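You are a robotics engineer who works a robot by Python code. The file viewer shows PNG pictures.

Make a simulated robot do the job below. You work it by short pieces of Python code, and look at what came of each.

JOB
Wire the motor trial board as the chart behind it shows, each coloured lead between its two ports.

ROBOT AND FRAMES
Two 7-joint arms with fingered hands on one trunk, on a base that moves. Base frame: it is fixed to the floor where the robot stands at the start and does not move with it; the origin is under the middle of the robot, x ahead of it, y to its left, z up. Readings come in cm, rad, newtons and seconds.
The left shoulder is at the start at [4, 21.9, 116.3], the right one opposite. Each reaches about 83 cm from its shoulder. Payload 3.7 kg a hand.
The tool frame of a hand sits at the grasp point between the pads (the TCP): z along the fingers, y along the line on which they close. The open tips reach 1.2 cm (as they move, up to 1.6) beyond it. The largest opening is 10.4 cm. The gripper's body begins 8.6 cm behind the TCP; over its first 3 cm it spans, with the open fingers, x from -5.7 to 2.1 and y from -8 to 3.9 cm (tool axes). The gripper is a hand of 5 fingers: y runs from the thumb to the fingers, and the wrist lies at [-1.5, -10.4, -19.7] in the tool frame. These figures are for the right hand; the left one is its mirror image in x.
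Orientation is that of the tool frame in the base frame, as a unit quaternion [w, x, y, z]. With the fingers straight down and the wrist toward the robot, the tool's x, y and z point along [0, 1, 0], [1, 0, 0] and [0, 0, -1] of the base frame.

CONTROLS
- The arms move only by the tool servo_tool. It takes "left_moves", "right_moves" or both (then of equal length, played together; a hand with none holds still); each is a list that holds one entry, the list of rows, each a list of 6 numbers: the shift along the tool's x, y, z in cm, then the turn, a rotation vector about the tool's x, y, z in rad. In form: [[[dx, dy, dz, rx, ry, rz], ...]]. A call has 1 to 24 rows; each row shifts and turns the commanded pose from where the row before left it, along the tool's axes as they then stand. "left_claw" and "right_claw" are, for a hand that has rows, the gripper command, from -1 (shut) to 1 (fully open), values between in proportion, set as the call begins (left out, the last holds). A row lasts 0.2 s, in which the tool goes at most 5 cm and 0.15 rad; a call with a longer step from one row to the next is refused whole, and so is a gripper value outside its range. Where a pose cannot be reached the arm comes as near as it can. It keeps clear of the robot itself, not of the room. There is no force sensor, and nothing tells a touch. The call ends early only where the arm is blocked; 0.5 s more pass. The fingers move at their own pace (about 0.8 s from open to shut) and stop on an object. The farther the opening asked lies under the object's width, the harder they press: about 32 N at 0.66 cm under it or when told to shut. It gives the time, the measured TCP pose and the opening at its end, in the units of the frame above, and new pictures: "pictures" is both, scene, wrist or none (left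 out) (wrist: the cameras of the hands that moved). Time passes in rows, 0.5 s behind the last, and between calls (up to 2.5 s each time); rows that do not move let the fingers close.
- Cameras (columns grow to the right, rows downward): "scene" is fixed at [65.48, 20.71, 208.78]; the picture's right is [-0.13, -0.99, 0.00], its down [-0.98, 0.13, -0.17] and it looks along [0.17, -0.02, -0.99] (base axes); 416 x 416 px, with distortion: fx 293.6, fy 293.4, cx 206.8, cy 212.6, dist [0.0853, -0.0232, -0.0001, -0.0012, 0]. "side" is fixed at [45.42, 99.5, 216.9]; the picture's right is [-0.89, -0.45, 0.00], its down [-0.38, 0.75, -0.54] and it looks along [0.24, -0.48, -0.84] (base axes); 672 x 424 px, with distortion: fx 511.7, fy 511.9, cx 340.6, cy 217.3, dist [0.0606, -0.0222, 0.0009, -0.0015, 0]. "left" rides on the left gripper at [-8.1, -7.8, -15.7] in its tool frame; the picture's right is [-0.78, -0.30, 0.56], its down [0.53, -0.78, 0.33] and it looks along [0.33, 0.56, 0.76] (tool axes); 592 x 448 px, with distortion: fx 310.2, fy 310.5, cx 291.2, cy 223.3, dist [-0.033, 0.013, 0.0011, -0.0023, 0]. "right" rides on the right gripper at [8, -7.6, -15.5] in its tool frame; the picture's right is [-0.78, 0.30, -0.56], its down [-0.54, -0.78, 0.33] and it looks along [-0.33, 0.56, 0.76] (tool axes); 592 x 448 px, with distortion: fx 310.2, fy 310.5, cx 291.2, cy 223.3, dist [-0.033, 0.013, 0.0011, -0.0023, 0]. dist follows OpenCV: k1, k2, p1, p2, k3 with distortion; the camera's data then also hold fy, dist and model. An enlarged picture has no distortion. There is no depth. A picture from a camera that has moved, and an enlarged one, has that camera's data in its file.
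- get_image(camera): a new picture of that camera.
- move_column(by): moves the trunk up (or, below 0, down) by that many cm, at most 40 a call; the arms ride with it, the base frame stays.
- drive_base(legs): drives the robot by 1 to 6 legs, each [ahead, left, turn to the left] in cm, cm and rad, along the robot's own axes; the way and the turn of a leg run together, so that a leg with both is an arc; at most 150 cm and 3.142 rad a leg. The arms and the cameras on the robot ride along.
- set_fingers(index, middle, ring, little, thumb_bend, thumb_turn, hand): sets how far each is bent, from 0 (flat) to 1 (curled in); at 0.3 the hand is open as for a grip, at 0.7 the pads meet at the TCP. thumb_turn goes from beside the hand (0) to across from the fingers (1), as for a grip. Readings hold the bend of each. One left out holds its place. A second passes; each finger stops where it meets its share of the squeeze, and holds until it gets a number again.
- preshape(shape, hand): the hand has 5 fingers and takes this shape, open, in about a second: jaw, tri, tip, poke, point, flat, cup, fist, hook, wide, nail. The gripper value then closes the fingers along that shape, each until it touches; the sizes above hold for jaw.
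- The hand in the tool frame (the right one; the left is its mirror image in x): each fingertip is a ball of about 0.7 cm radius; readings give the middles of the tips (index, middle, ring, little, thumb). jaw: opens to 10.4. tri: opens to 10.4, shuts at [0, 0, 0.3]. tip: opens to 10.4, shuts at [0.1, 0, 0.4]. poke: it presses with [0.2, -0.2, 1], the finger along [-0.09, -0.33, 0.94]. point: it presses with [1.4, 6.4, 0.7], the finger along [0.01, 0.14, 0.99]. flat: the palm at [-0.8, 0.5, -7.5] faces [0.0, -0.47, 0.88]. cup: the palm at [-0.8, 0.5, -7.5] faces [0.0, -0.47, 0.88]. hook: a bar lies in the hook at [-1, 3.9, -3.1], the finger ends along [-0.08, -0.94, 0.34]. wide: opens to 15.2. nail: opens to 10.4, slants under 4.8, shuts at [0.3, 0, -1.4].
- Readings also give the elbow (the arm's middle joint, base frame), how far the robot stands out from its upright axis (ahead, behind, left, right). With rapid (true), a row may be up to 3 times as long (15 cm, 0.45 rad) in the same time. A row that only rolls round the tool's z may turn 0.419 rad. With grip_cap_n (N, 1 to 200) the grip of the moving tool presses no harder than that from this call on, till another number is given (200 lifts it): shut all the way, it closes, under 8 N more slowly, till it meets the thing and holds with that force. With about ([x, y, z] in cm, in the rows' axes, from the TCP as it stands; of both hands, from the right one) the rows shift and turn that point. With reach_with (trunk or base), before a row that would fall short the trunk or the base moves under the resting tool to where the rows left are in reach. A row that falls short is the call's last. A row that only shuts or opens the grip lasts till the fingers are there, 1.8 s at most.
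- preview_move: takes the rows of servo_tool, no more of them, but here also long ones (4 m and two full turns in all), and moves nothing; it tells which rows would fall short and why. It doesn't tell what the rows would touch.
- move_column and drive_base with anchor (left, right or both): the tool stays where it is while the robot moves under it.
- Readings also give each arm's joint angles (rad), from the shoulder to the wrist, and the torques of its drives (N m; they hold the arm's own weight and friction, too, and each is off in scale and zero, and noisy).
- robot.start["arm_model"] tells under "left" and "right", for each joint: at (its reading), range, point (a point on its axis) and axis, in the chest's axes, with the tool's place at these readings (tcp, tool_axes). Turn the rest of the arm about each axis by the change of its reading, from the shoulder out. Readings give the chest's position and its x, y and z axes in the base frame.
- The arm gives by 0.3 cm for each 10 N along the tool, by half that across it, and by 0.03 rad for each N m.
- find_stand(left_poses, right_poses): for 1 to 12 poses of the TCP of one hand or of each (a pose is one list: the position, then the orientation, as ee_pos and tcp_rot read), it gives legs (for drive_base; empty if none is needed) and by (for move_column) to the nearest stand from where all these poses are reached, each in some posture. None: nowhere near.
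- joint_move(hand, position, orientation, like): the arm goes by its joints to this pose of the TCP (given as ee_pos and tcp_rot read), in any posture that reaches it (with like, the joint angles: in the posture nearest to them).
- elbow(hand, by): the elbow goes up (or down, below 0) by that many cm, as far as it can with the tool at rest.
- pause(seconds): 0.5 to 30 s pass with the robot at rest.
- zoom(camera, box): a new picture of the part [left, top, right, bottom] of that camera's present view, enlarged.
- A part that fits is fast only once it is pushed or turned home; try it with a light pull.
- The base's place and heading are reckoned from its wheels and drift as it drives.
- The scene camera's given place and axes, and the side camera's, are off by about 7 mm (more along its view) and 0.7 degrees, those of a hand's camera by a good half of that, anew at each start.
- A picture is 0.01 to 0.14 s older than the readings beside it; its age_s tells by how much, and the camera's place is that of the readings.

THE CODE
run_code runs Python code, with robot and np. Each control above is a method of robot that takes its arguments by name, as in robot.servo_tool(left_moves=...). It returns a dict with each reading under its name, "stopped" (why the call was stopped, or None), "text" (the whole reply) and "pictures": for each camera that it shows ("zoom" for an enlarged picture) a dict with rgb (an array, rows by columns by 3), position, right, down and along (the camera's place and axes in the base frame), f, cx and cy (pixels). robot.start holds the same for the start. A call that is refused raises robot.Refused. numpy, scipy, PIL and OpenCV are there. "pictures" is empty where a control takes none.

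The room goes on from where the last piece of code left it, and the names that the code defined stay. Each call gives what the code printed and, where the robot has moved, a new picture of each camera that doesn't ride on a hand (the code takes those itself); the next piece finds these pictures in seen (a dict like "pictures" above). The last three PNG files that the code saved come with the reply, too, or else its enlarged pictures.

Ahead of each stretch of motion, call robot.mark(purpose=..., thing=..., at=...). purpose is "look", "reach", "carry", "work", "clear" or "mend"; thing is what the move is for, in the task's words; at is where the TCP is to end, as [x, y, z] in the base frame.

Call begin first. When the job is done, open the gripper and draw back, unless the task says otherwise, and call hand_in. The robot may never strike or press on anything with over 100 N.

Request:
begin()

```text
The code runs in /workdir/runs/start0.
clock: 0.0
left_ee_pos: [54.16, 21.41, 111.36]
left_tcp_rot: [-0.001, 0.707, 0.707, -0.001]
left_finger_gap: 10.32
left_shape: jaw
left_bend: [0.3, 0.3, 0.3, 0.3, 0.3, 0.97]
left_fingertips: [[-0.56, 5.78, 0.28], [1.0, 5.91, 0.44], [2.81, 6.02, 0.02], [4.28, 5.66, -1.95], [-0.01, -5.91, 0.18]]
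left_joint angles: [1.417, 0.71, -0.838, 1.749, 1.016, -1.784, 0.756]
left_joint torques: [16.88, 1.0, 7.22, 0.97, -0.19, 0.63, 0.16]
left_elbow: [29.06, 41.37, 113.78]
right_ee_pos: [44.18, -18.66, 106.07]
right_tcp_rot: [-0.001, 0.707, 0.707, 0.0]
right_finger_gap: 10.36
right_shape: jaw
right_bend: [0.3, 0.3, 0.3, 0.3, 0.3, 0.97]
right_fingertips: [[0.62, 5.9, 0.26], [-1.06, 5.92, 0.41], [-2.85, 5.93, -0.05], [-4.36, 5.68, -1.89], [0.0, -5.94, 0.11]]
right_joint angles: [1.234, 0.806, -0.792, 2.211, 1.035, -1.888, 1.056]
right_joint torques: [11.81, 2.0, 5.88, -0.18, -0.54, 0.29, 0.1]
right_elbow: [26.18, -43.87, 110.0]
trunk travel left (down, up): [-40.0, 7.1]
robot x, y, heading: [-0.04, 0.13, -0.004]
stands out: [61.8, 34.3, 49.4, 51.4]
chest position: [0.34, -0.02, 116.33]
chest axes: [[1.0, 0.0, -0.0024], [0.0, 1.0, 0.0], [0.0024, 0.0, 1.0]]
at 0 s; pictures: scene, side
```

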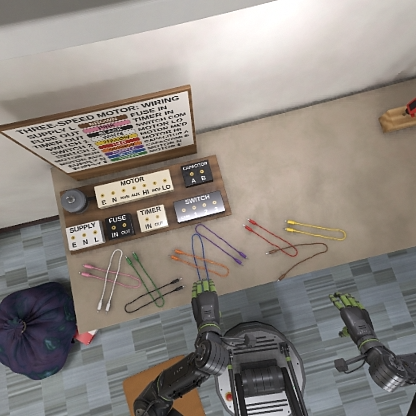

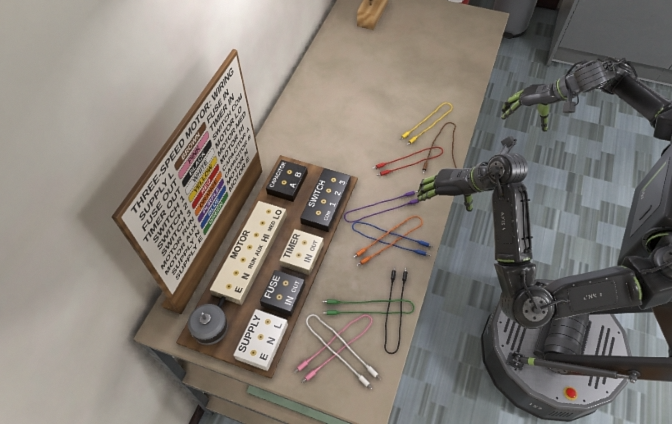

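```python
from PIL import Image
import cv2
print(robot.start.keys())
print(robot.start['arm_model'])
def save(p,name,scale=1):
    im=Image.fromarray(p['rgb'].astype(np.uint8))
    if scale!=1: im=im.resize((int(im.width*scale),int(im.height*scale)),Image.LANCZOS)
    im.save(name)
r=robot.zoom(camera='scene',box=[0,80,200,200]); print(r['text']); save(r['pictures']['zoom'],'a.png')
r=robot.zoom(camera='side',box=[100,40,280,310]); print(r['text']); save(r['pictures']['zoom'],'b.png')
r=robot.zoom(camera='scene',box=[50,140,240,270]); print(r['text']); save(r['pictures']['zoom'],'c.png')
print({k:(v if k!='rgb' else v.shape) for k,v in r['pictures']['zoom'].items()})
```

```text
dict_keys(['stopped', 'text', 'clock', 'left_ee_pos', 'left_tcp_rot', 'left_finger_gap', 'left_shape', 'left_bend', 'left_fingertips', 'left_joint angles', 'left_joint torques', 'left_elbow', 'right_ee_pos', 'right_tcp_rot', 'right_finger_gap', 'right_shape', 'right_bend', 'right_fingertips', 'right_joint angles', 'right_joint torques', 'right_elbow', 'trunk travel left (down, up)', 'robot x, y, heading', 'stands out', 'chest position', 'chest axes', 'pictures', 'arm_model'])
{'left': {'at': [1.41686, 0.71087, -0.83846, 1.74847, 1.01596, -1.78355, 0.7552], 'range': [[-1.15192, 2.96706], [-0.40143, 2.56563], [-2.56563, 2.56563], [0.03491, 2.51327], [-2.86234, 2.86234], [-2.00713, 2.00713], [-3.00197, 3.00197]], 'point': [[3.73, 15.06, 0.07], [3.73, 21.91, 0.07], [10.86, 28.12, -1.02], [28.65, 41.48, -2.39], [34.44, 36.29, 3.2], [43.19, 22.95, 15.12], [46.51, 22.95, 10.74]], 'axis': [[0.0, -1.0, 0.0], [0.151, 0.0, 0.9885], [-0.7491, -0.6525, 0.1145], [0.3189, -0.5066, -0.801], [-0.439, 0.67, -0.5986], [-0.546, -0.7281, -0.4145], [-0.6047, 0.0001, 0.7964]], 'slides': [False, False, False, False, False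, False, False], 'tcp': [53.7, 21.45, -4.57], 'tool_axes': [[0.0001, 1.0, 0.0], [1.0, -0.0001, 0.0036], [0.0036, 0.0, -1.0]]}, 'right': {'at': [1.23395, 0.80652, -0.79273, 2.21186, 1.03428, -1.88897, 1.05592], 'range': [[-1.15192, 2.96706], [-0.40143, 2.56563], [-2.56563, 2.56563], [0.03491, 2.51327], [-2.86234, 2.86234], [-2.00713, 2.00713], [-3.00197, 3.00197]], 'point': [[3.73, -15.06, 0.07], [3.73, -21.92, 0.07], [9.95, -28.78, -2.09], [25.89, -43.83, -6.15], [29.51, -36.65, -0.94], [33.16, -20.18, 9.65], [36.48, -20.18, 5.27]], 'axis': [[0.0, -1.0, 0.0], [-0.3284, 0.0, -0.9446], [0.6537, -0.7218, -0.2272], [-0.2446, -0.4857, 0.8392], [0.1829, 0.8268, 0.5319], [0.6934, -0.4921, 0.5264], [0.6048, 0.0002, -0.7964]], 'slides': [False, False, False, False, False, False, False], 'tcp': [43.67, -18.68, -10.04], 'tool_axes': [[-0.0004, 1.0, 0.0], [1.0, 0.0004, 0.0037], [0.0037, 0.0, -1.0]]}}
2.16 times; it has an f, cx and cy of its own
1.57 times; it has an f, cx and cy of its own
2.23 times; it has an f, cx and cy of its own
{'position': array([ 65.48,  20.71, 208.78]), 'right': array([-0.1274, -0.9918,  0.    ]), 'down': array([-0.9777,  0.1256, -0.1685]), 'along': array([ 0.1671, -0.0215, -0.9857]), 'f': 655.5, 'cx': 341.9, 'cy': 224.6, 'age_s': 0.076, 'rgb': (416, 416, 3)}
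at 0 s; pictures: a.png, b.png, c.png
```

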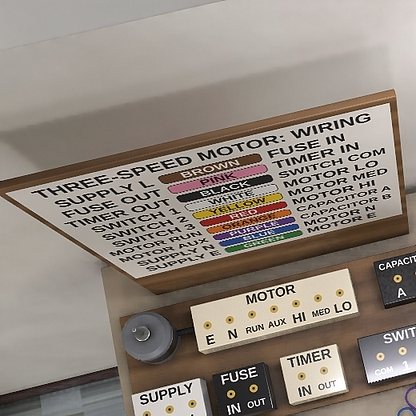

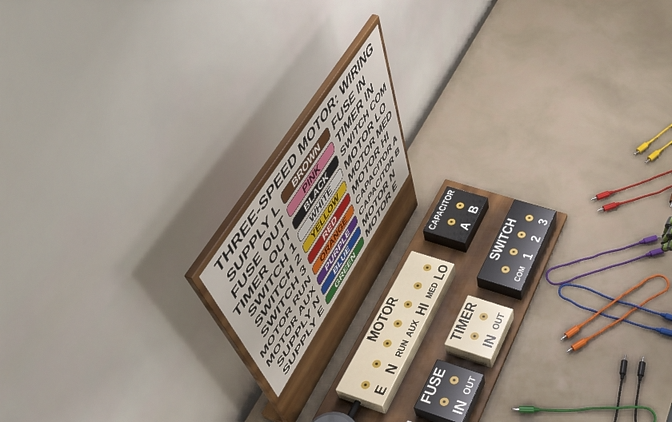

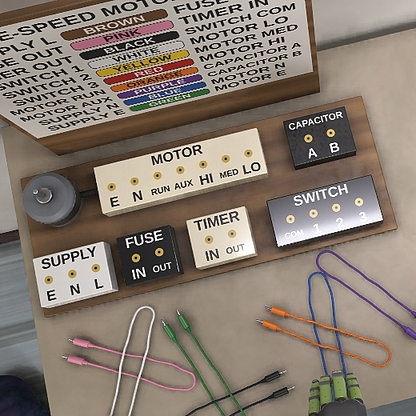

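```python
r=robot.zoom(camera='scene',box=[10,90,110,190]); print(r['text']); save(r['pictures']['zoom'],'a.png',2)
r=robot.zoom(camera='scene',box=[95,80,195,180]); print(r['text']); save(r['pictures']['zoom'],'b.png',2)
r=robot.zoom(camera='side',box=[120,110,260,290]); print(r['text']); save(r['pictures']['zoom'],'c.png',2)
```

```text
4.24 times; it has an f, cx and cy of its own
4.21 times; it has an f, cx and cy of its own
2.36 times; it has an f, cx and cy of its own
at 0 s; pictures: a.png, b.png, c.png
```

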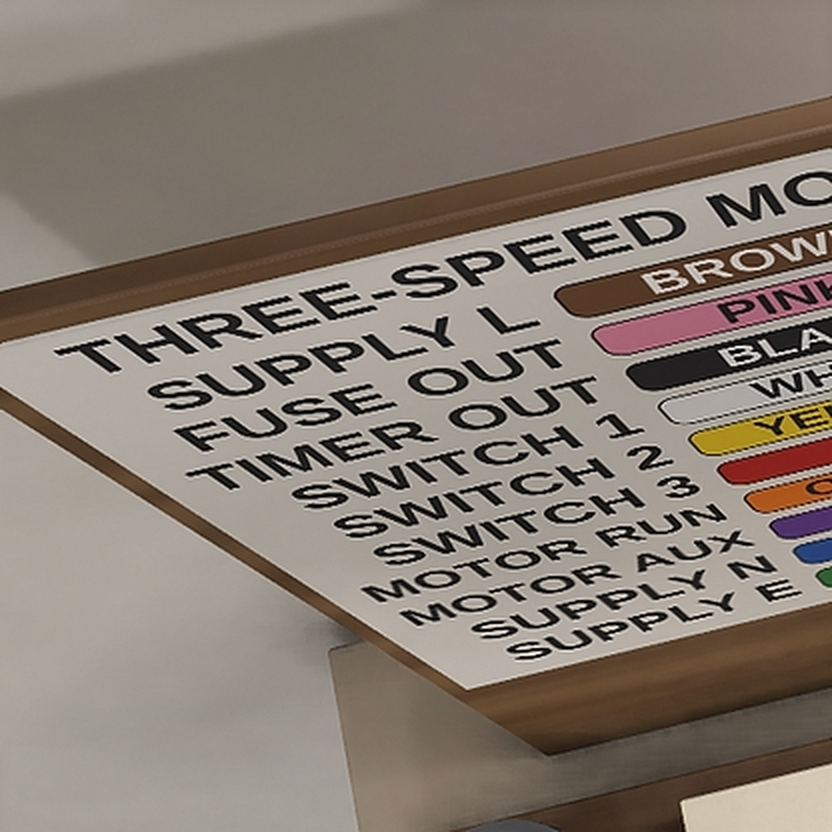

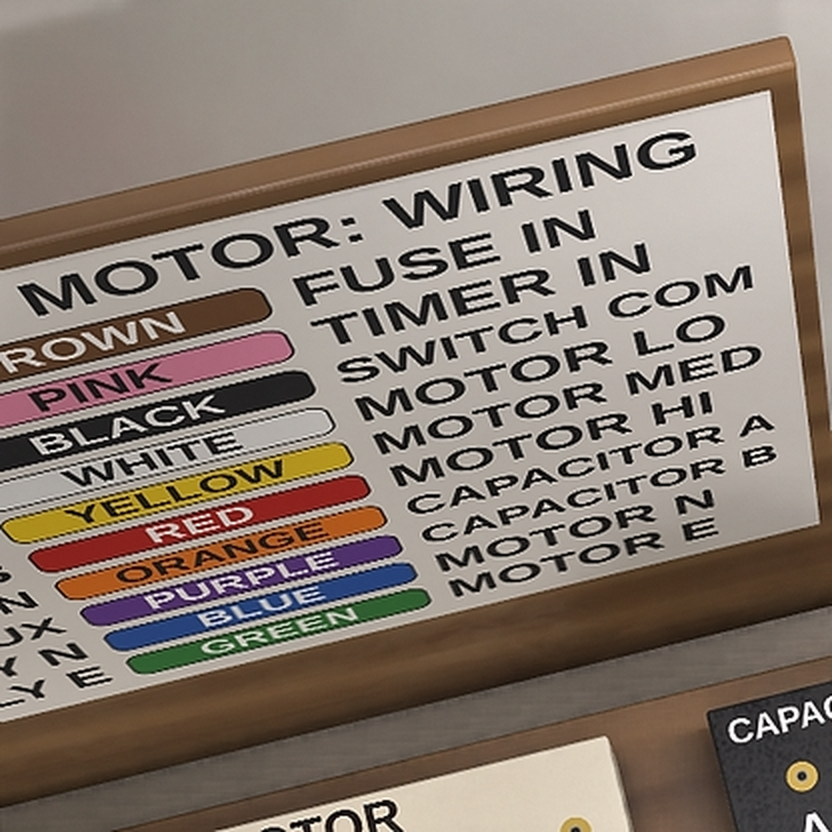

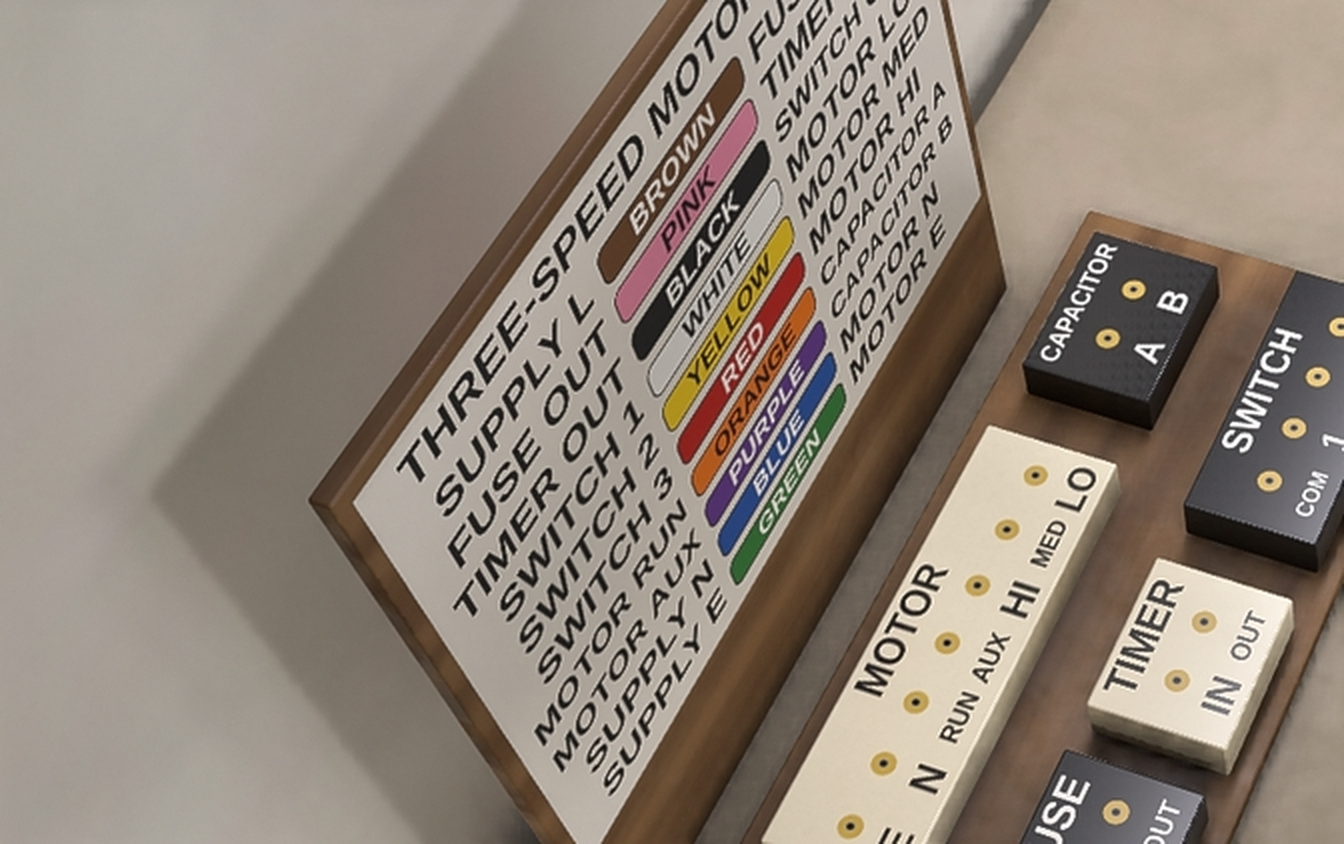

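```python
r=robot.zoom(camera='side',box=[280,250,440,400]); print(r['text']); save(r['pictures']['zoom'],'a.png',2)
r=robot.zoom(camera='side',box=[330,170,450,280]); print(r['text']); save(r['pictures']['zoom'],'b.png',2)
r=robot.zoom(camera='side',box=[360,90,480,200]); print(r['text']); save(r['pictures']['zoom'],'c.png',2)
```

```text
2.84 times; it has an f, cx and cy of its own
3.84 times; it has an f, cx and cy of its own
3.85 times; it has an f, cx and cy of its own
at 0 s; pictures: a.png, b.png, c.png
```

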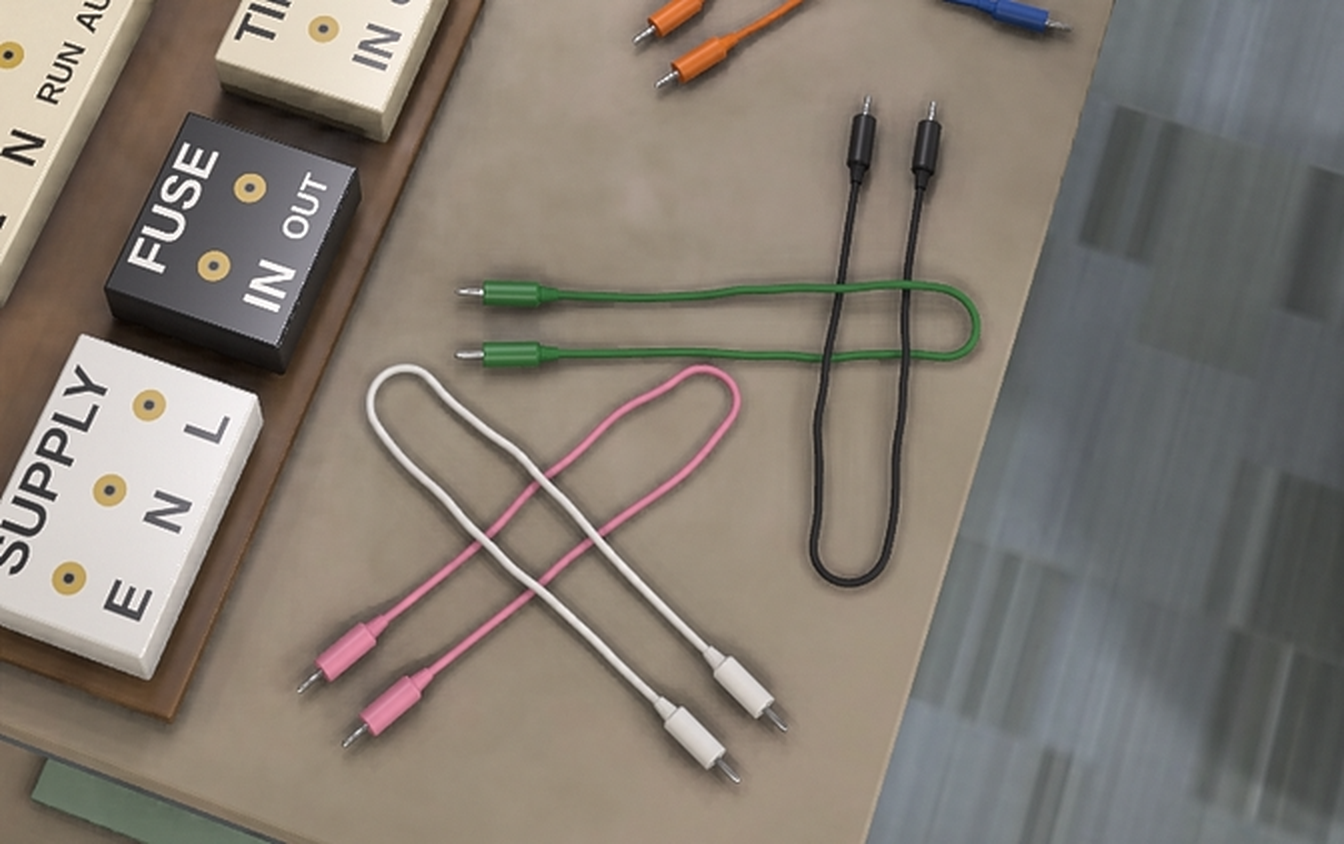

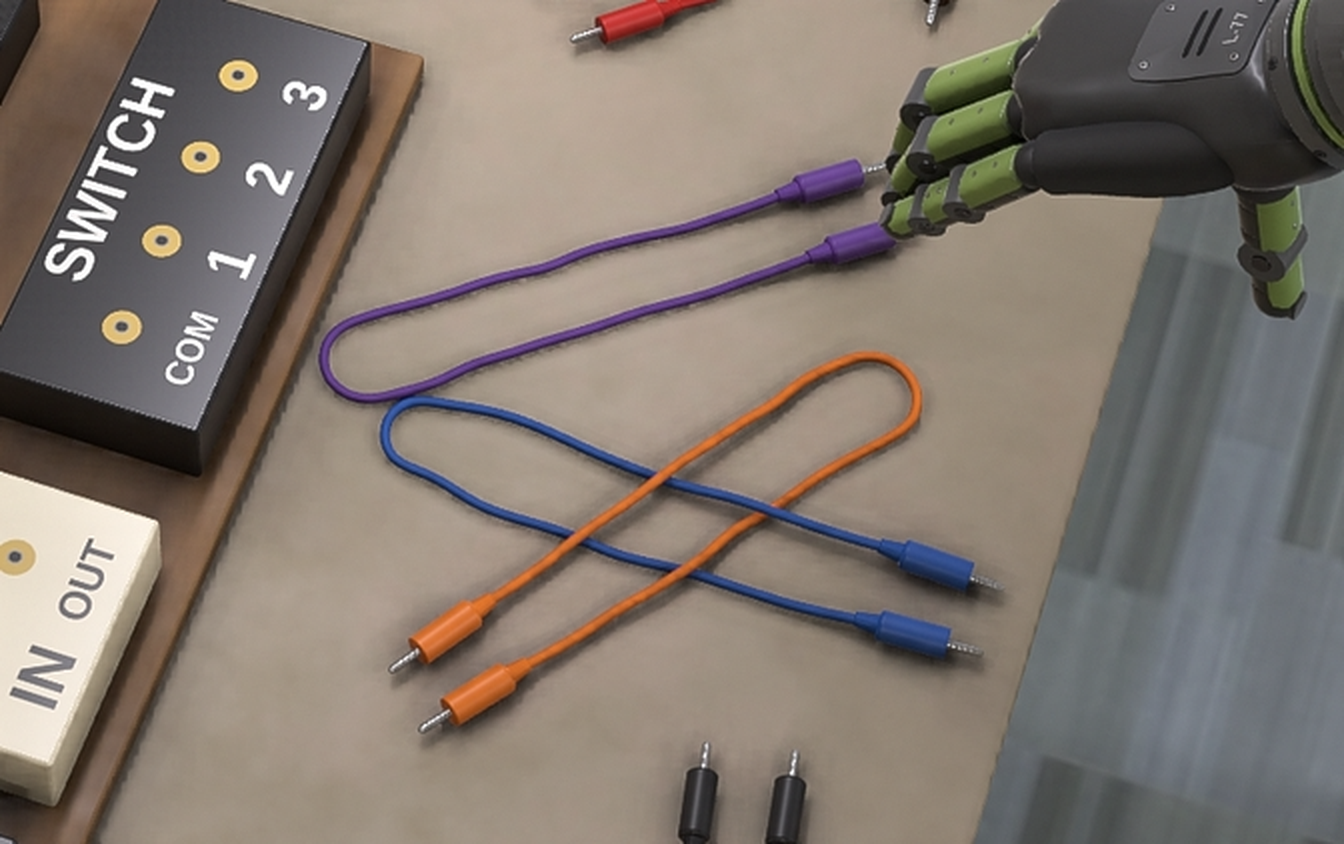

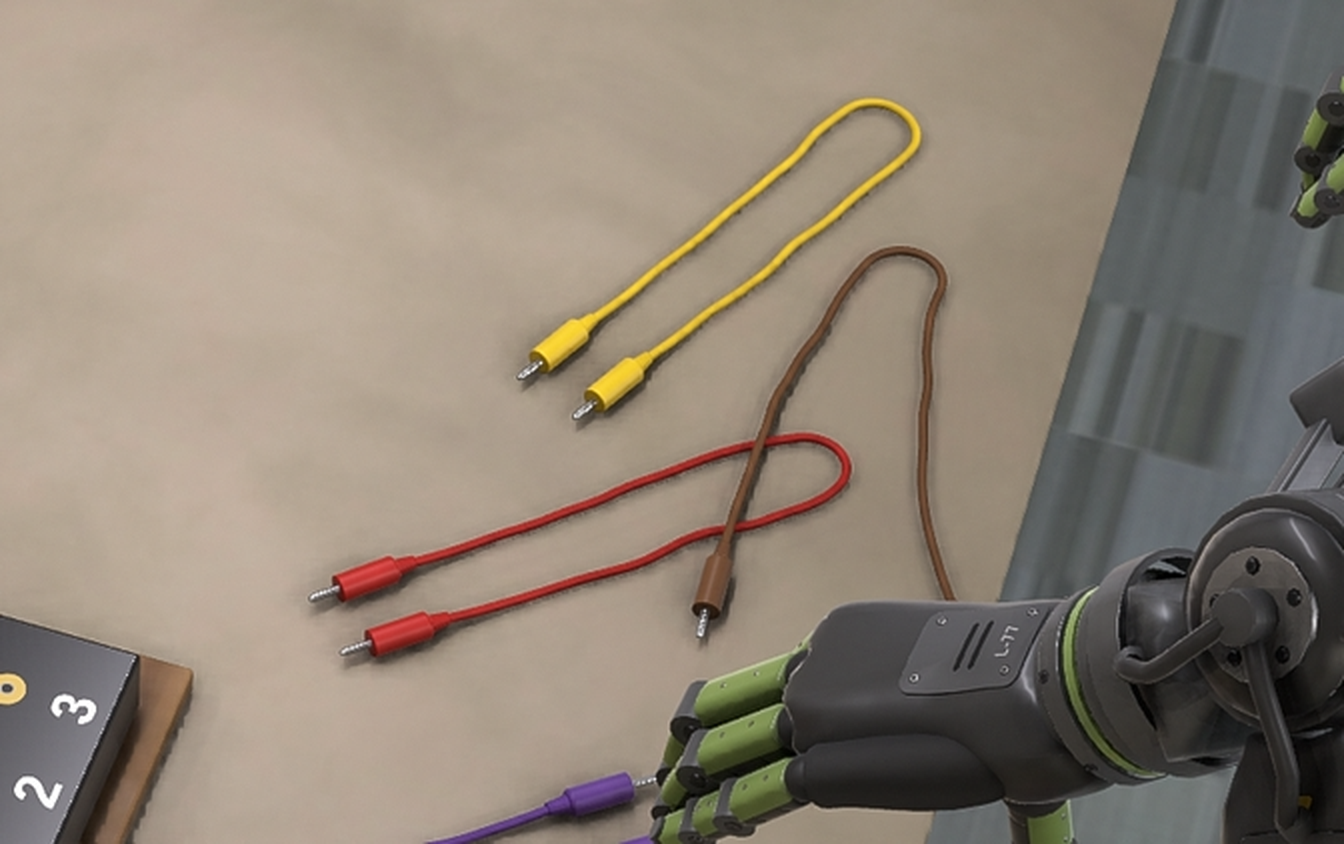

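```python
r=robot.get_image(camera='left'); print(r['text']); save(r['pictures']['left'],'a.png',2);print({k:(v if k!='rgb' else v.shape) for k,v in r['pictures']['left'].items()})
r=robot.get_image(camera='right'); save(r['pictures']['right'],'b.png',2)
print({k:(v if k!='rgb' else v.shape) for k,v in robot.start['pictures']['side'].items()})
print({k:(v if k!='rgb' else v.shape) for k,v in robot.start['pictures']['scene'].items()})
```

```text
taken
{'position': array([ 46.6 ,  13.29, 127.08]), 'right': array([-0.2962, -0.7761, -0.5567]), 'down': array([-0.7778,  0.5343, -0.3309]), 'along': array([ 0.5543,  0.335 , -0.7619]), 'f': 310.2, 'cx': 291.2, 'cy': 223.3, 'fy': 310.5, 'dist': array([-0.033 ,  0.013 ,  0.0011, -0.0023,  0.    ]), 'model': 'radial', 'age_s': 0.031, 'rgb': (448, 592, 3)}
{'position': array([ 45.42,  99.5 , 216.9 ]), 'right': array([-0.893 , -0.4501,  0.    ]), 'down': array([-0.3783,  0.7506, -0.5417]), 'along': array([ 0.2438, -0.4838, -0.8405]), 'f': 511.7, 'cx': 340.6, 'cy': 217.3, 'fy': 511.9, 'dist': array([ 0.0606, -0.0222,  0.0009, -0.0015,  0.    ]), 'model': 'radial', 'age_s': 0.109, 'rgb': (424, 672, 3)}
{'position': array([ 65.48,  20.71, 208.78]), 'right': array([-0.1274, -0.9918,  0.    ]), 'down': array([-0.9777,  0.1256, -0.1685]), 'along': array([ 0.1671, -0.0215, -0.9857]), 'f': 293.6, 'cx': 206.8, 'cy': 212.6, 'fy': 293.4, 'dist': array([ 0.0853, -0.0232, -0.0001, -0.0012,  0.    ]), 'model': 'radial', 'age_s': 0.076, 'rgb': (416, 416, 3)}
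at 0 s; pictures: a.png, b.png
```

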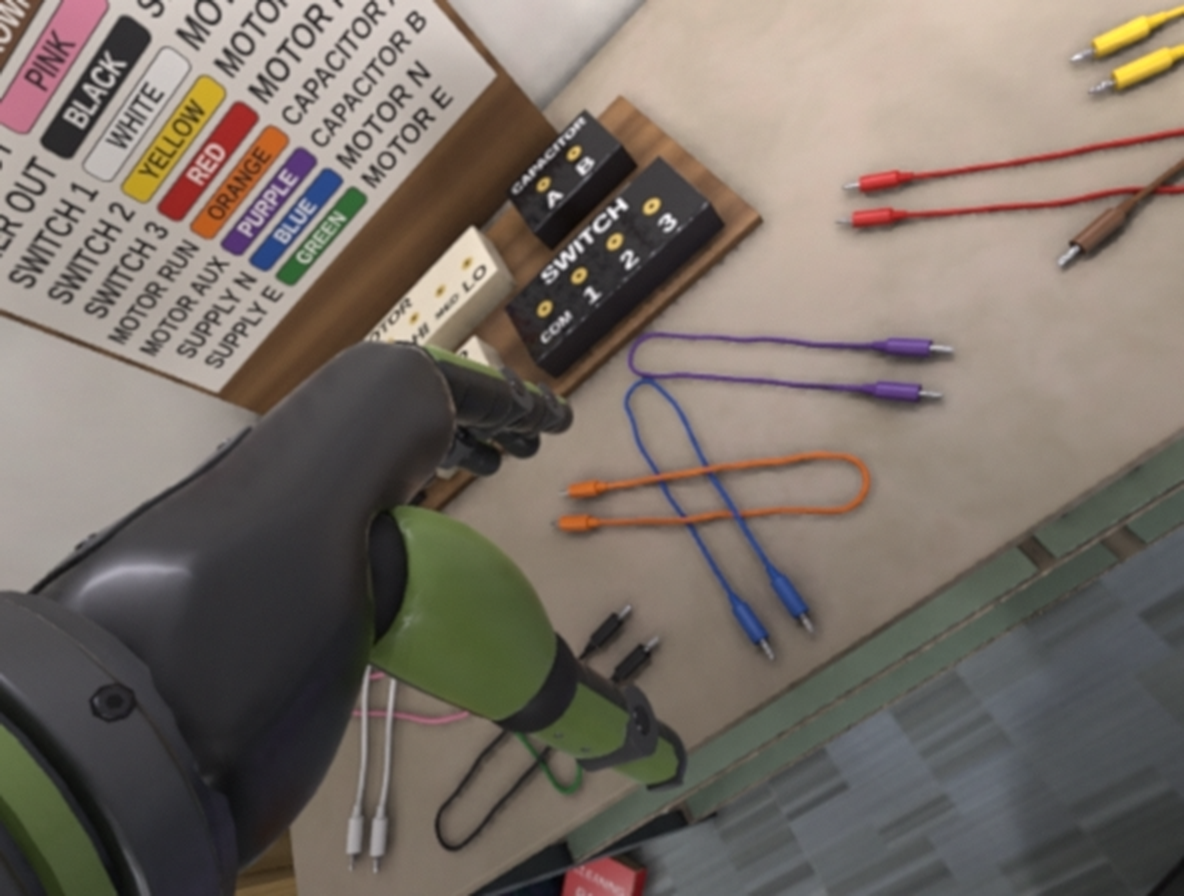

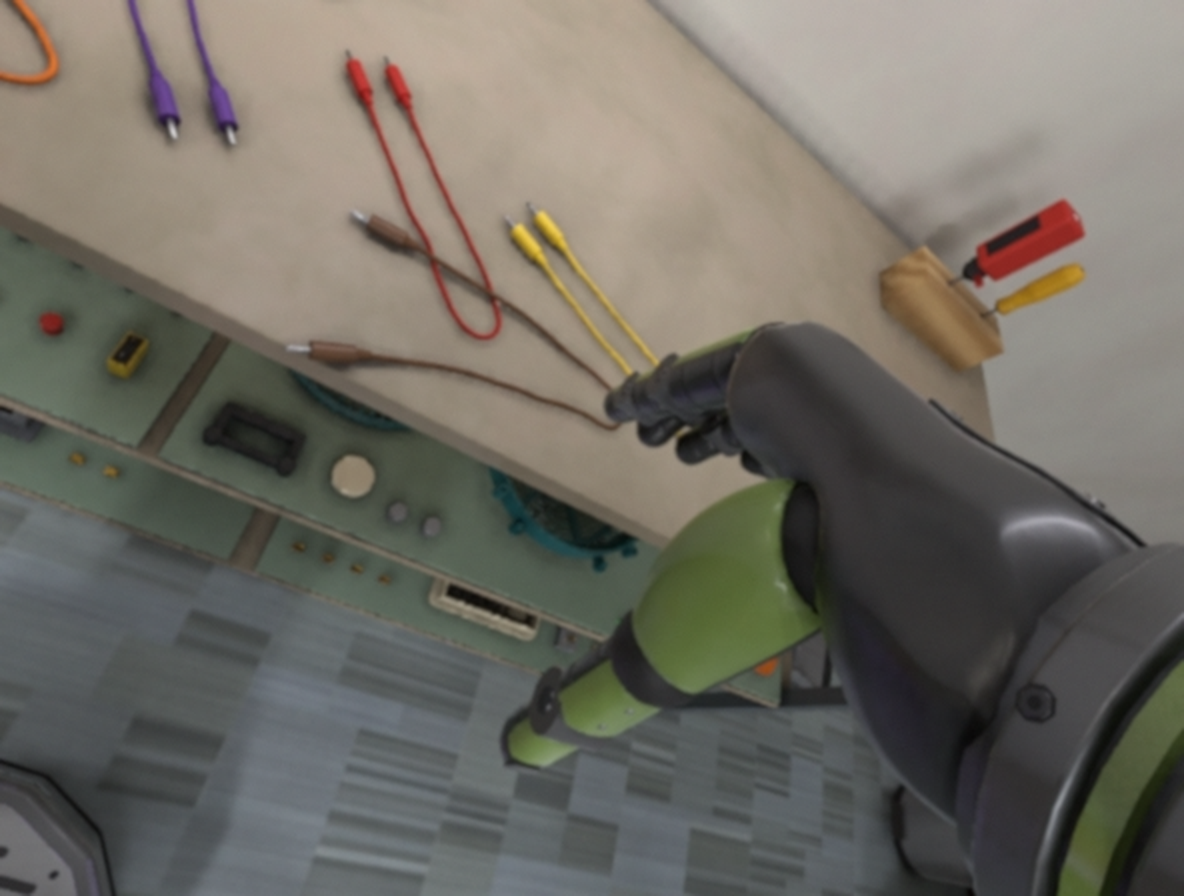

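```python
from scipy.spatial.transform import Rotation as Rot
from scipy.optimize import least_squares
from scipy import ndimage as ndi
np.set_printoptions(precision=3,suppress=True,linewidth=160)
def Z(cam,box):
    return robot.zoom(camera=cam,box=[int(round(b)) for b in box])['pictures']['zoom']
def camR(p):
    M=np.array([p['right'],p['down'],p['along']]).T
    u,s,vt=np.linalg.svd(M); return u@vt
def norm_xy(p,uv):
    uv=np.array(uv,float)
    K=np.array([[p['f'],0,p['cx']],[0,p.get('fy',p['f']),p['cy']],[0,0,1]])
    d=np.array(p['dist']) if 'dist' in p else np.zeros(5)
    return cv2.undistortPoints(uv.reshape(-1,1,2),K,d).reshape(uv.shape)
def ray(p,uv):
    n=norm_xy(p,uv); d=camR(p)@np.array([n[0],n[1],1.]); return np.array(p['position'],float),d/np.linalg.norm(d)
def proj(p,X):
    X=np.atleast_2d(np.array(X,float)); c=(X-p['position'])@camR(p)
    K=np.array([[p['f'],0,p['cx']],[0,p.get('fy',p['f']),p['cy']],[0,0,1]])
    d=np.array(p['dist']) if 'dist' in p else np.zeros(5)
    return cv2.projectPoints(c,np.zeros(3),np.zeros(3),K,d)[0].reshape(-1,2).squeeze()
def onz(p,uv,z):
    o,d=ray(p,uv); return o+d*(z-o[2])/d[2]
def tri(rays):
    A=np.zeros((3,3));b=np.zeros(3)
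    for o,d in rays:
        M=np.eye(3)-np.outer(d,d);A+=M;b+=M@o
    X=np.linalg.solve(A,b)
    return X,[np.linalg.norm(np.cross(X-o,d)) for o,d in rays]
def rings(p,amin=20):
    im=p['rgb'].astype(np.uint8); hsv=cv2.cvtColor(im,cv2.COLOR_RGB2HSV)
    m=((hsv[...,0]>15)&(hsv[...,0]<32)&(hsv[...,1]>85)&(hsv[...,2]>120))
    m=ndi.binary_closing(m,iterations=1)
    f=ndi.binary_fill_holes(m); l,n=ndi.label(f); out=[]
    for i in range(1,n+1):
        k=l==i; a=k.sum()
        if a<amin or (k&~m).sum()<1: continue
        ys,xs=np.nonzero(k); C=np.cov(xs,ys); w=np.linalg.eigvalsh(C)
        if w[1]/max(w[0],1e-3)>6: continue
        out.append((xs.mean(),ys.mean(),2*np.sqrt(w[1])*2,2*np.sqrt(w[0])*2))
    return out
S1=[Z('scene',b) for b in ([60,195,130,265],[95,170,165,240],[120,165,190,235],[160,155,230,225])]
S2=[Z('side',b) for b in ([210,280,330,355],[210,235,330,310],[215,195,335,270],[250,155,370,230])]
for p in S1+S2:
    print(p['f'],np.array(rings(p)).round(1).tolist())
save({'rgb':np.hstack([p['rgb'] for p in S1])},'a.png')
save({'rgb':np.vstack([np.hstack([p['rgb'] for p in S2[:2]]),np.hstack([p['rgb'] for p in S2[2:]])])},'b.png')
```

```text
1757.7 [[375.6, 178.0, 22.9, 21.6], [313.1, 193.7, 23.0, 21.9], [205.5, 220.6, 23.2, 21.8], [142.4, 236.6, 23.1, 21.6], [79.2, 252.4, 23.3, 21.7]]
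1749.8 [[350.4, 76.7, 22.2, 21.1], [289.7, 91.7, 22.3, 21.1], [228.9, 106.6, 22.3, 21.3], [168.1, 121.6, 22.6, 21.3], [106.8, 136.6, 22.8, 21.3], [45.5, 151.8, 22.8, 21.3], [367.1, 276.8, 21.6, 20.7], [305.4, 292.3, 22.4, 21.6], [172.7, 325.6, 22.8, 21.7], [110.4, 341.3, 22.8, 21.7]]
1747.8 [[264.0, 91.9, 21.8, 21.1], [203.8, 106.8, 22.2, 21.2], [143.3, 121.8, 22.2, 20.9], [82.6, 136.6, 22.4, 21.2], [21.7, 151.7, 22.5, 21.3], [220.5, 306.7, 21.8, 20.6], [159.1, 322.2, 22.2, 21.4], [26.4, 355.5, 22.7, 21.7]]
1749.8 [[247.6, 97.0, 22.0, 21.0], [187.7, 111.8, 22.2, 21.1], [27.6, 151.1, 22.2, 21.0]]
2881.4 [[421.6, 19.7, 30.2, 26.4], [104.5, 37.0, 33.0, 28.1], [385.8, 97.0, 30.6, 27.4], [322.0, 235.0, 32.4, 29.4], [283.1, 319.2, 33.4, 30.3], [242.8, 406.0, 34.4, 30.6]]
2879.4 [[527.6, 43.4, 29.2, 24.8], [220.8, 68.6, 30.8, 25.7], [495.1, 113.4, 29.4, 25.8], [183.5, 139.3, 31.1, 26.6], [145.0, 212.6, 32.0, 27.5], [422.3, 270.5, 29.8, 26.4], [105.4, 287.9, 33.0, 28.1], [386.5, 347.7, 30.4, 27.4]]
2879.4 [[606.4, 35.7, 27.9, 22.8], [298.3, 92.6, 28.9, 23.9], [577.3, 98.8, 27.8, 23.6], [264.2, 157.3, 29.4, 24.3], [229.0, 224.0, 30.0, 25.1], [499.5, 267.5, 29.1, 25.2], [192.8, 292.6, 30.6, 25.7], [467.1, 337.3, 29.5, 25.7], [155.5, 363.4, 31.2, 26.6]]
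2871.5 [[219.8, 95.4, 28.0, 22.0], [466.2, 139.8, 27.7, 22.8], [189.0, 153.7, 28.0, 22.7], [438.5, 199.0, 27.5, 22.9], [410.1, 260.2, 27.8, 22.6], [103.0, 316.8, 29.1, 23.7], [381.2, 323.1, 28.0, 23.1], [69.1, 381.3, 29.3, 24.3]]
at 0 s; pictures: a.png, b.png
```

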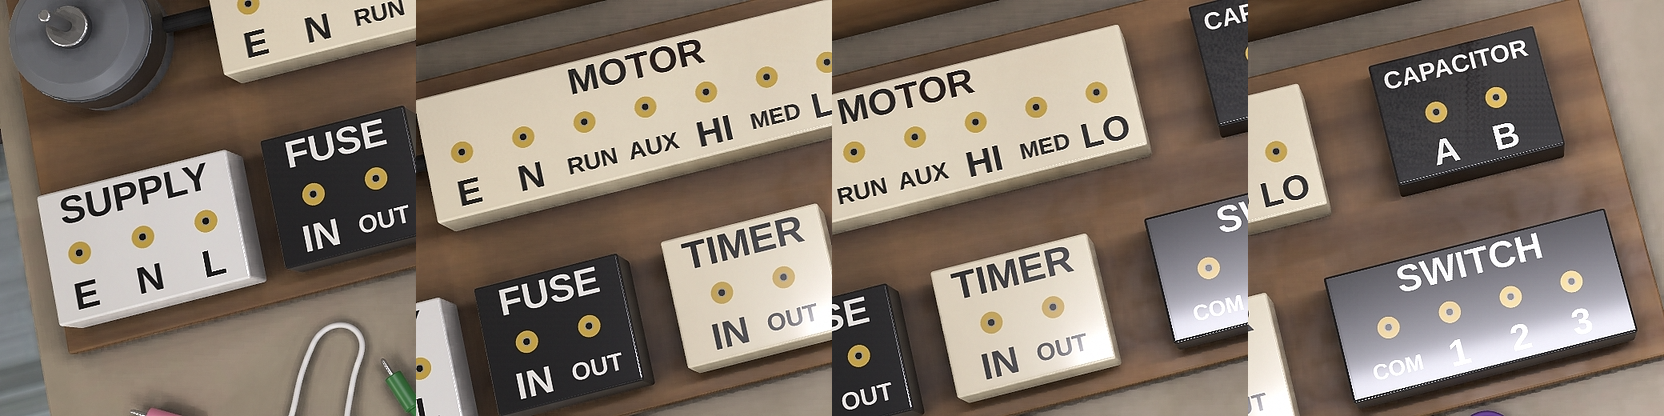

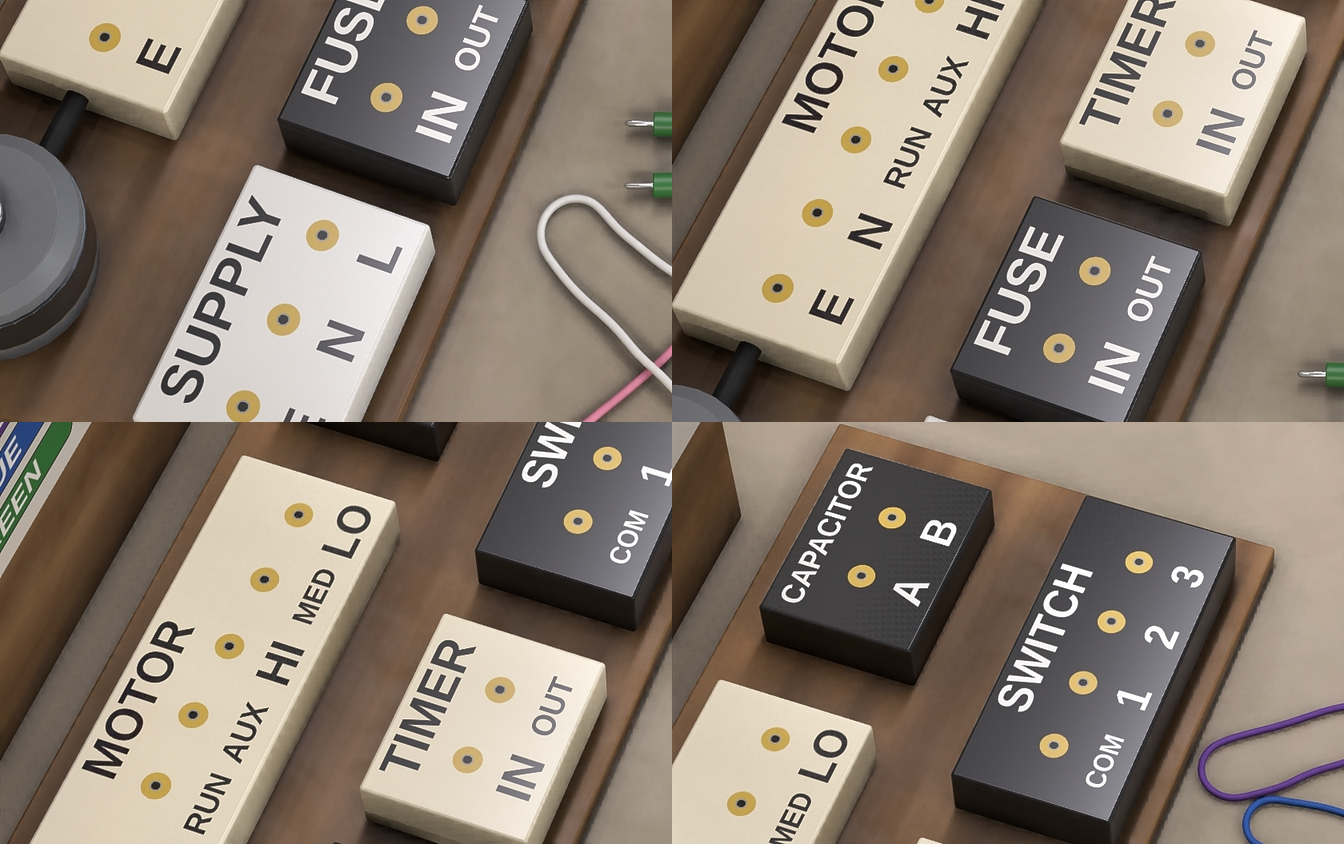

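```python
def ringc(p,uv,r):
    # centre of gold ring near uv, r = approx. outer radius px
    im=p['rgb'].astype(float); u,v=uv
    for it in range(3):
        R=int(r*1.6)+1; x0,y0=int(round(u))-R,int(round(v))-R
        if x0<0 or y0<0 or x0+2*R+1>im.shape[1] or y0+2*R+1>im.shape[0]: return None
        w=im[y0:y0+2*R+1,x0:x0+2*R+1]; yel=(w[...,0]+w[...,1])/2-w[...,2]
        yy,xx=np.mgrid[y0:y0+2*R+1,x0:x0+2*R+1]; rr=np.hypot(xx-u,yy-v)
        bg=np.median(yel[(rr>1.25*r)&(rr<1.6*r)]); fg=np.percentile(yel[rr<r],75)
        a=np.clip((yel-bg)/(fg-bg+1e-6),0,1)
        m=ndi.binary_fill_holes(a>0.5); l,n=ndi.label(m)
        if n==0: return None
        k=l==np.argmax(np.bincount(l[(l>0)].ravel()))
        inner=ndi.binary_erosion(k,iterations=2); outer=ndi.binary_dilation(k,iterations=2)
        wt=np.where(inner,1,np.where(outer,np.clip((a-0.2)/0.6,0,1),0))
        u,v=(wt*xx).sum()/wt.sum(),(wt*yy).sum()/wt.sum()
    return np.array([u,v])
names=['SE','SN','SL','FI','FO','TI','TO','WC','W1','W2','W3','ME','MN','MR','MA','MH','MM','ML','CA','CB']
g1={'SE':(0,79,252),'SN':(0,142,237),'SL':(0,205,221),'FI':(0,313,194),'FO':(1,173,326),'TI':(2,159,322),'TO':(2,220,307),'WC':(3,140,327),'W1':(3,201,312),'W2':(3,262,297),'W3':(3,323,281),
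'ME':(1,45,152),'MN':(1,107,137),'MR':(1,168,122),'MA':(1,229,107),'MH':(2,143,122),'MM':(2,204,107),'ML':(2,264,92),'CA':(3,188,112),'CB':(3,248,97)}
S2.append(Z('side',[210,300,330,375]))
g2={'SE':(4,243,293),'SN':(0,283,319),'SL':(0,322,235),'FI':(0,386,97),'FO':(1,422,270),'TI':(1,495,113),'TO':(2,499,267),'WC':(3,381,323),'W1':(3,410,260),'W2':(3,438,199),'W3':(3,466,140),
'ME':(1,105,288),'MN':(1,145,213),'MR':(1,183,139),'MA':(2,193,293),'MH':(2,229,224),'MM':(2,264,157),'ML':(2,298,93),'CA':(3,189,154),'CB':(3,220,95)}
OBS=[] # (camera name, pic-geometry, point name, uv)
P0={}
for n in names:
    i,u,v=g1[n]; a=ringc(S1[i],(u,v),11); j,u,v=g2[n]; b=ringc(S2[j],(u,v),15)
    OBS.append(('scene',S1[i],n,a)); OBS.append(('side',S2[j],n,b))
    X,e=tri([ray(S1[i],a),ray(S2[j],b)]); P0[n]=X; print(n,X,np.round(e,2))
L0=robot.get_image(camera='left')['pictures']['left']
for n in names: print(n,proj(L0,P0[n])*2)
```

```text
SE [82.928 72.254 90.219] [0.62 0.62]
SN [83.461 67.972 90.157] [0.61 0.61]
SL [83.996 63.698 90.085] [0.6 0.6]
FI [84.916 56.357 89.956] [0.59 0.59]
FO [85.452 52.058 89.911] [0.59 0.59]
TI [86.609 42.851 89.749] [0.57 0.57]
TO [87.149 38.546 89.68 ] [0.56 0.56]
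WC [88.521 27.581 89.492] [0.55 0.55]
W1 [89.069 23.239 89.402] [0.54 0.54]
W2 [89.616 18.904 89.314] [0.54 0.54]
W3 [90.165 14.553 89.222] [0.53 0.53]
ME [98.658 59.813 90.031] [0.52 0.52]
MN [99.208 55.522 89.953] [0.51 0.51]
MR [99.757 51.216 89.873] [0.51 0.51]
MA [100.306  46.91   89.799] [0.5 0.5]
MH [100.859  42.601  89.715] [0.49 0.49]
MM [101.412  38.283  89.63 ] [0.48 0.48]
ML [101.967  33.97   89.542] [0.47 0.47]
CA [103.438  22.43   89.336] [0.46 0.46]
CB [103.998  18.078  89.245] [0.45 0.45]
SE [255.522 587.008]
SN [279.414 564.652]
SL [304.208 541.547]
FI [348.966 499.899]
FO [376.273 474.238]
TI [438.831 416.174]
TO [469.786 387.44 ]
WC [554.104 309.553]
W1 [589.798 276.8  ]
W2 [626.727 242.972]
W3 [665.131 207.873]
ME [319.322 417.995]
MN [343.02  394.242]
MR [367.591 369.689]
MA [392.929 344.358]
MH [419.179 318.25 ]
MM [446.35  291.306]
ML [474.387 263.588]
CA [553.739 185.215]
CB [585.492 154.11 ]
at 0 s; pictures: 021_zoom.png
```

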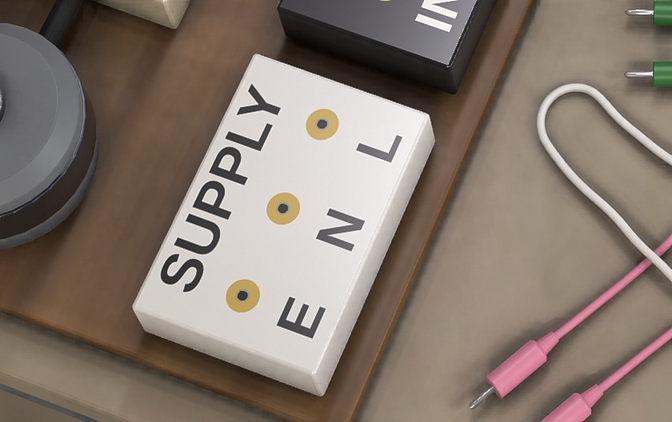

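```python
A=Z('side',[280,335,400,410]); B=Z('scene',[70,245,140,315]); C=Z('left',[400,120,500,220])
save(A,'a.png',2); save(B,'b.png',2); save(C,'c.png',2)
for p in (A,B,C): print({k:(v if k!='rgb' else v.shape) for k,v in p.items()})
```

```text
{'position': array([ 45.42,  99.5 , 216.9 ]), 'right': array([-0.893, -0.45 ,  0.   ]), 'down': array([-0.378,  0.751, -0.542]), 'along': array([ 0.244, -0.484, -0.841]), 'f': 2879.4, 'cx': 338.9, 'cy': -655.2, 'age_s': 0.109, 'rgb': (422, 672, 3)}
{'position': array([ 65.48,  20.71, 208.78]), 'right': array([-0.127, -0.992,  0.   ]), 'down': array([-0.978,  0.126, -0.169]), 'along': array([ 0.167, -0.021, -0.986]), 'f': 1763.8, 'cx': 808.8, 'cy': -191.2, 'age_s': 0.076, 'rgb': (416, 416, 3)}
{'position': array([ 46.6 ,  13.29, 127.08]), 'right': array([-0.296, -0.776, -0.557]), 'down': array([-0.778,  0.534, -0.331]), 'along': array([ 0.554,  0.335, -0.762]), 'f': 1369.5, 'cx': -416.6, 'cy': 465.3, 'age_s': 0.031, 'rgb': (450, 592, 3)}
at 0 s; pictures: a.png, b.png, c.png
```

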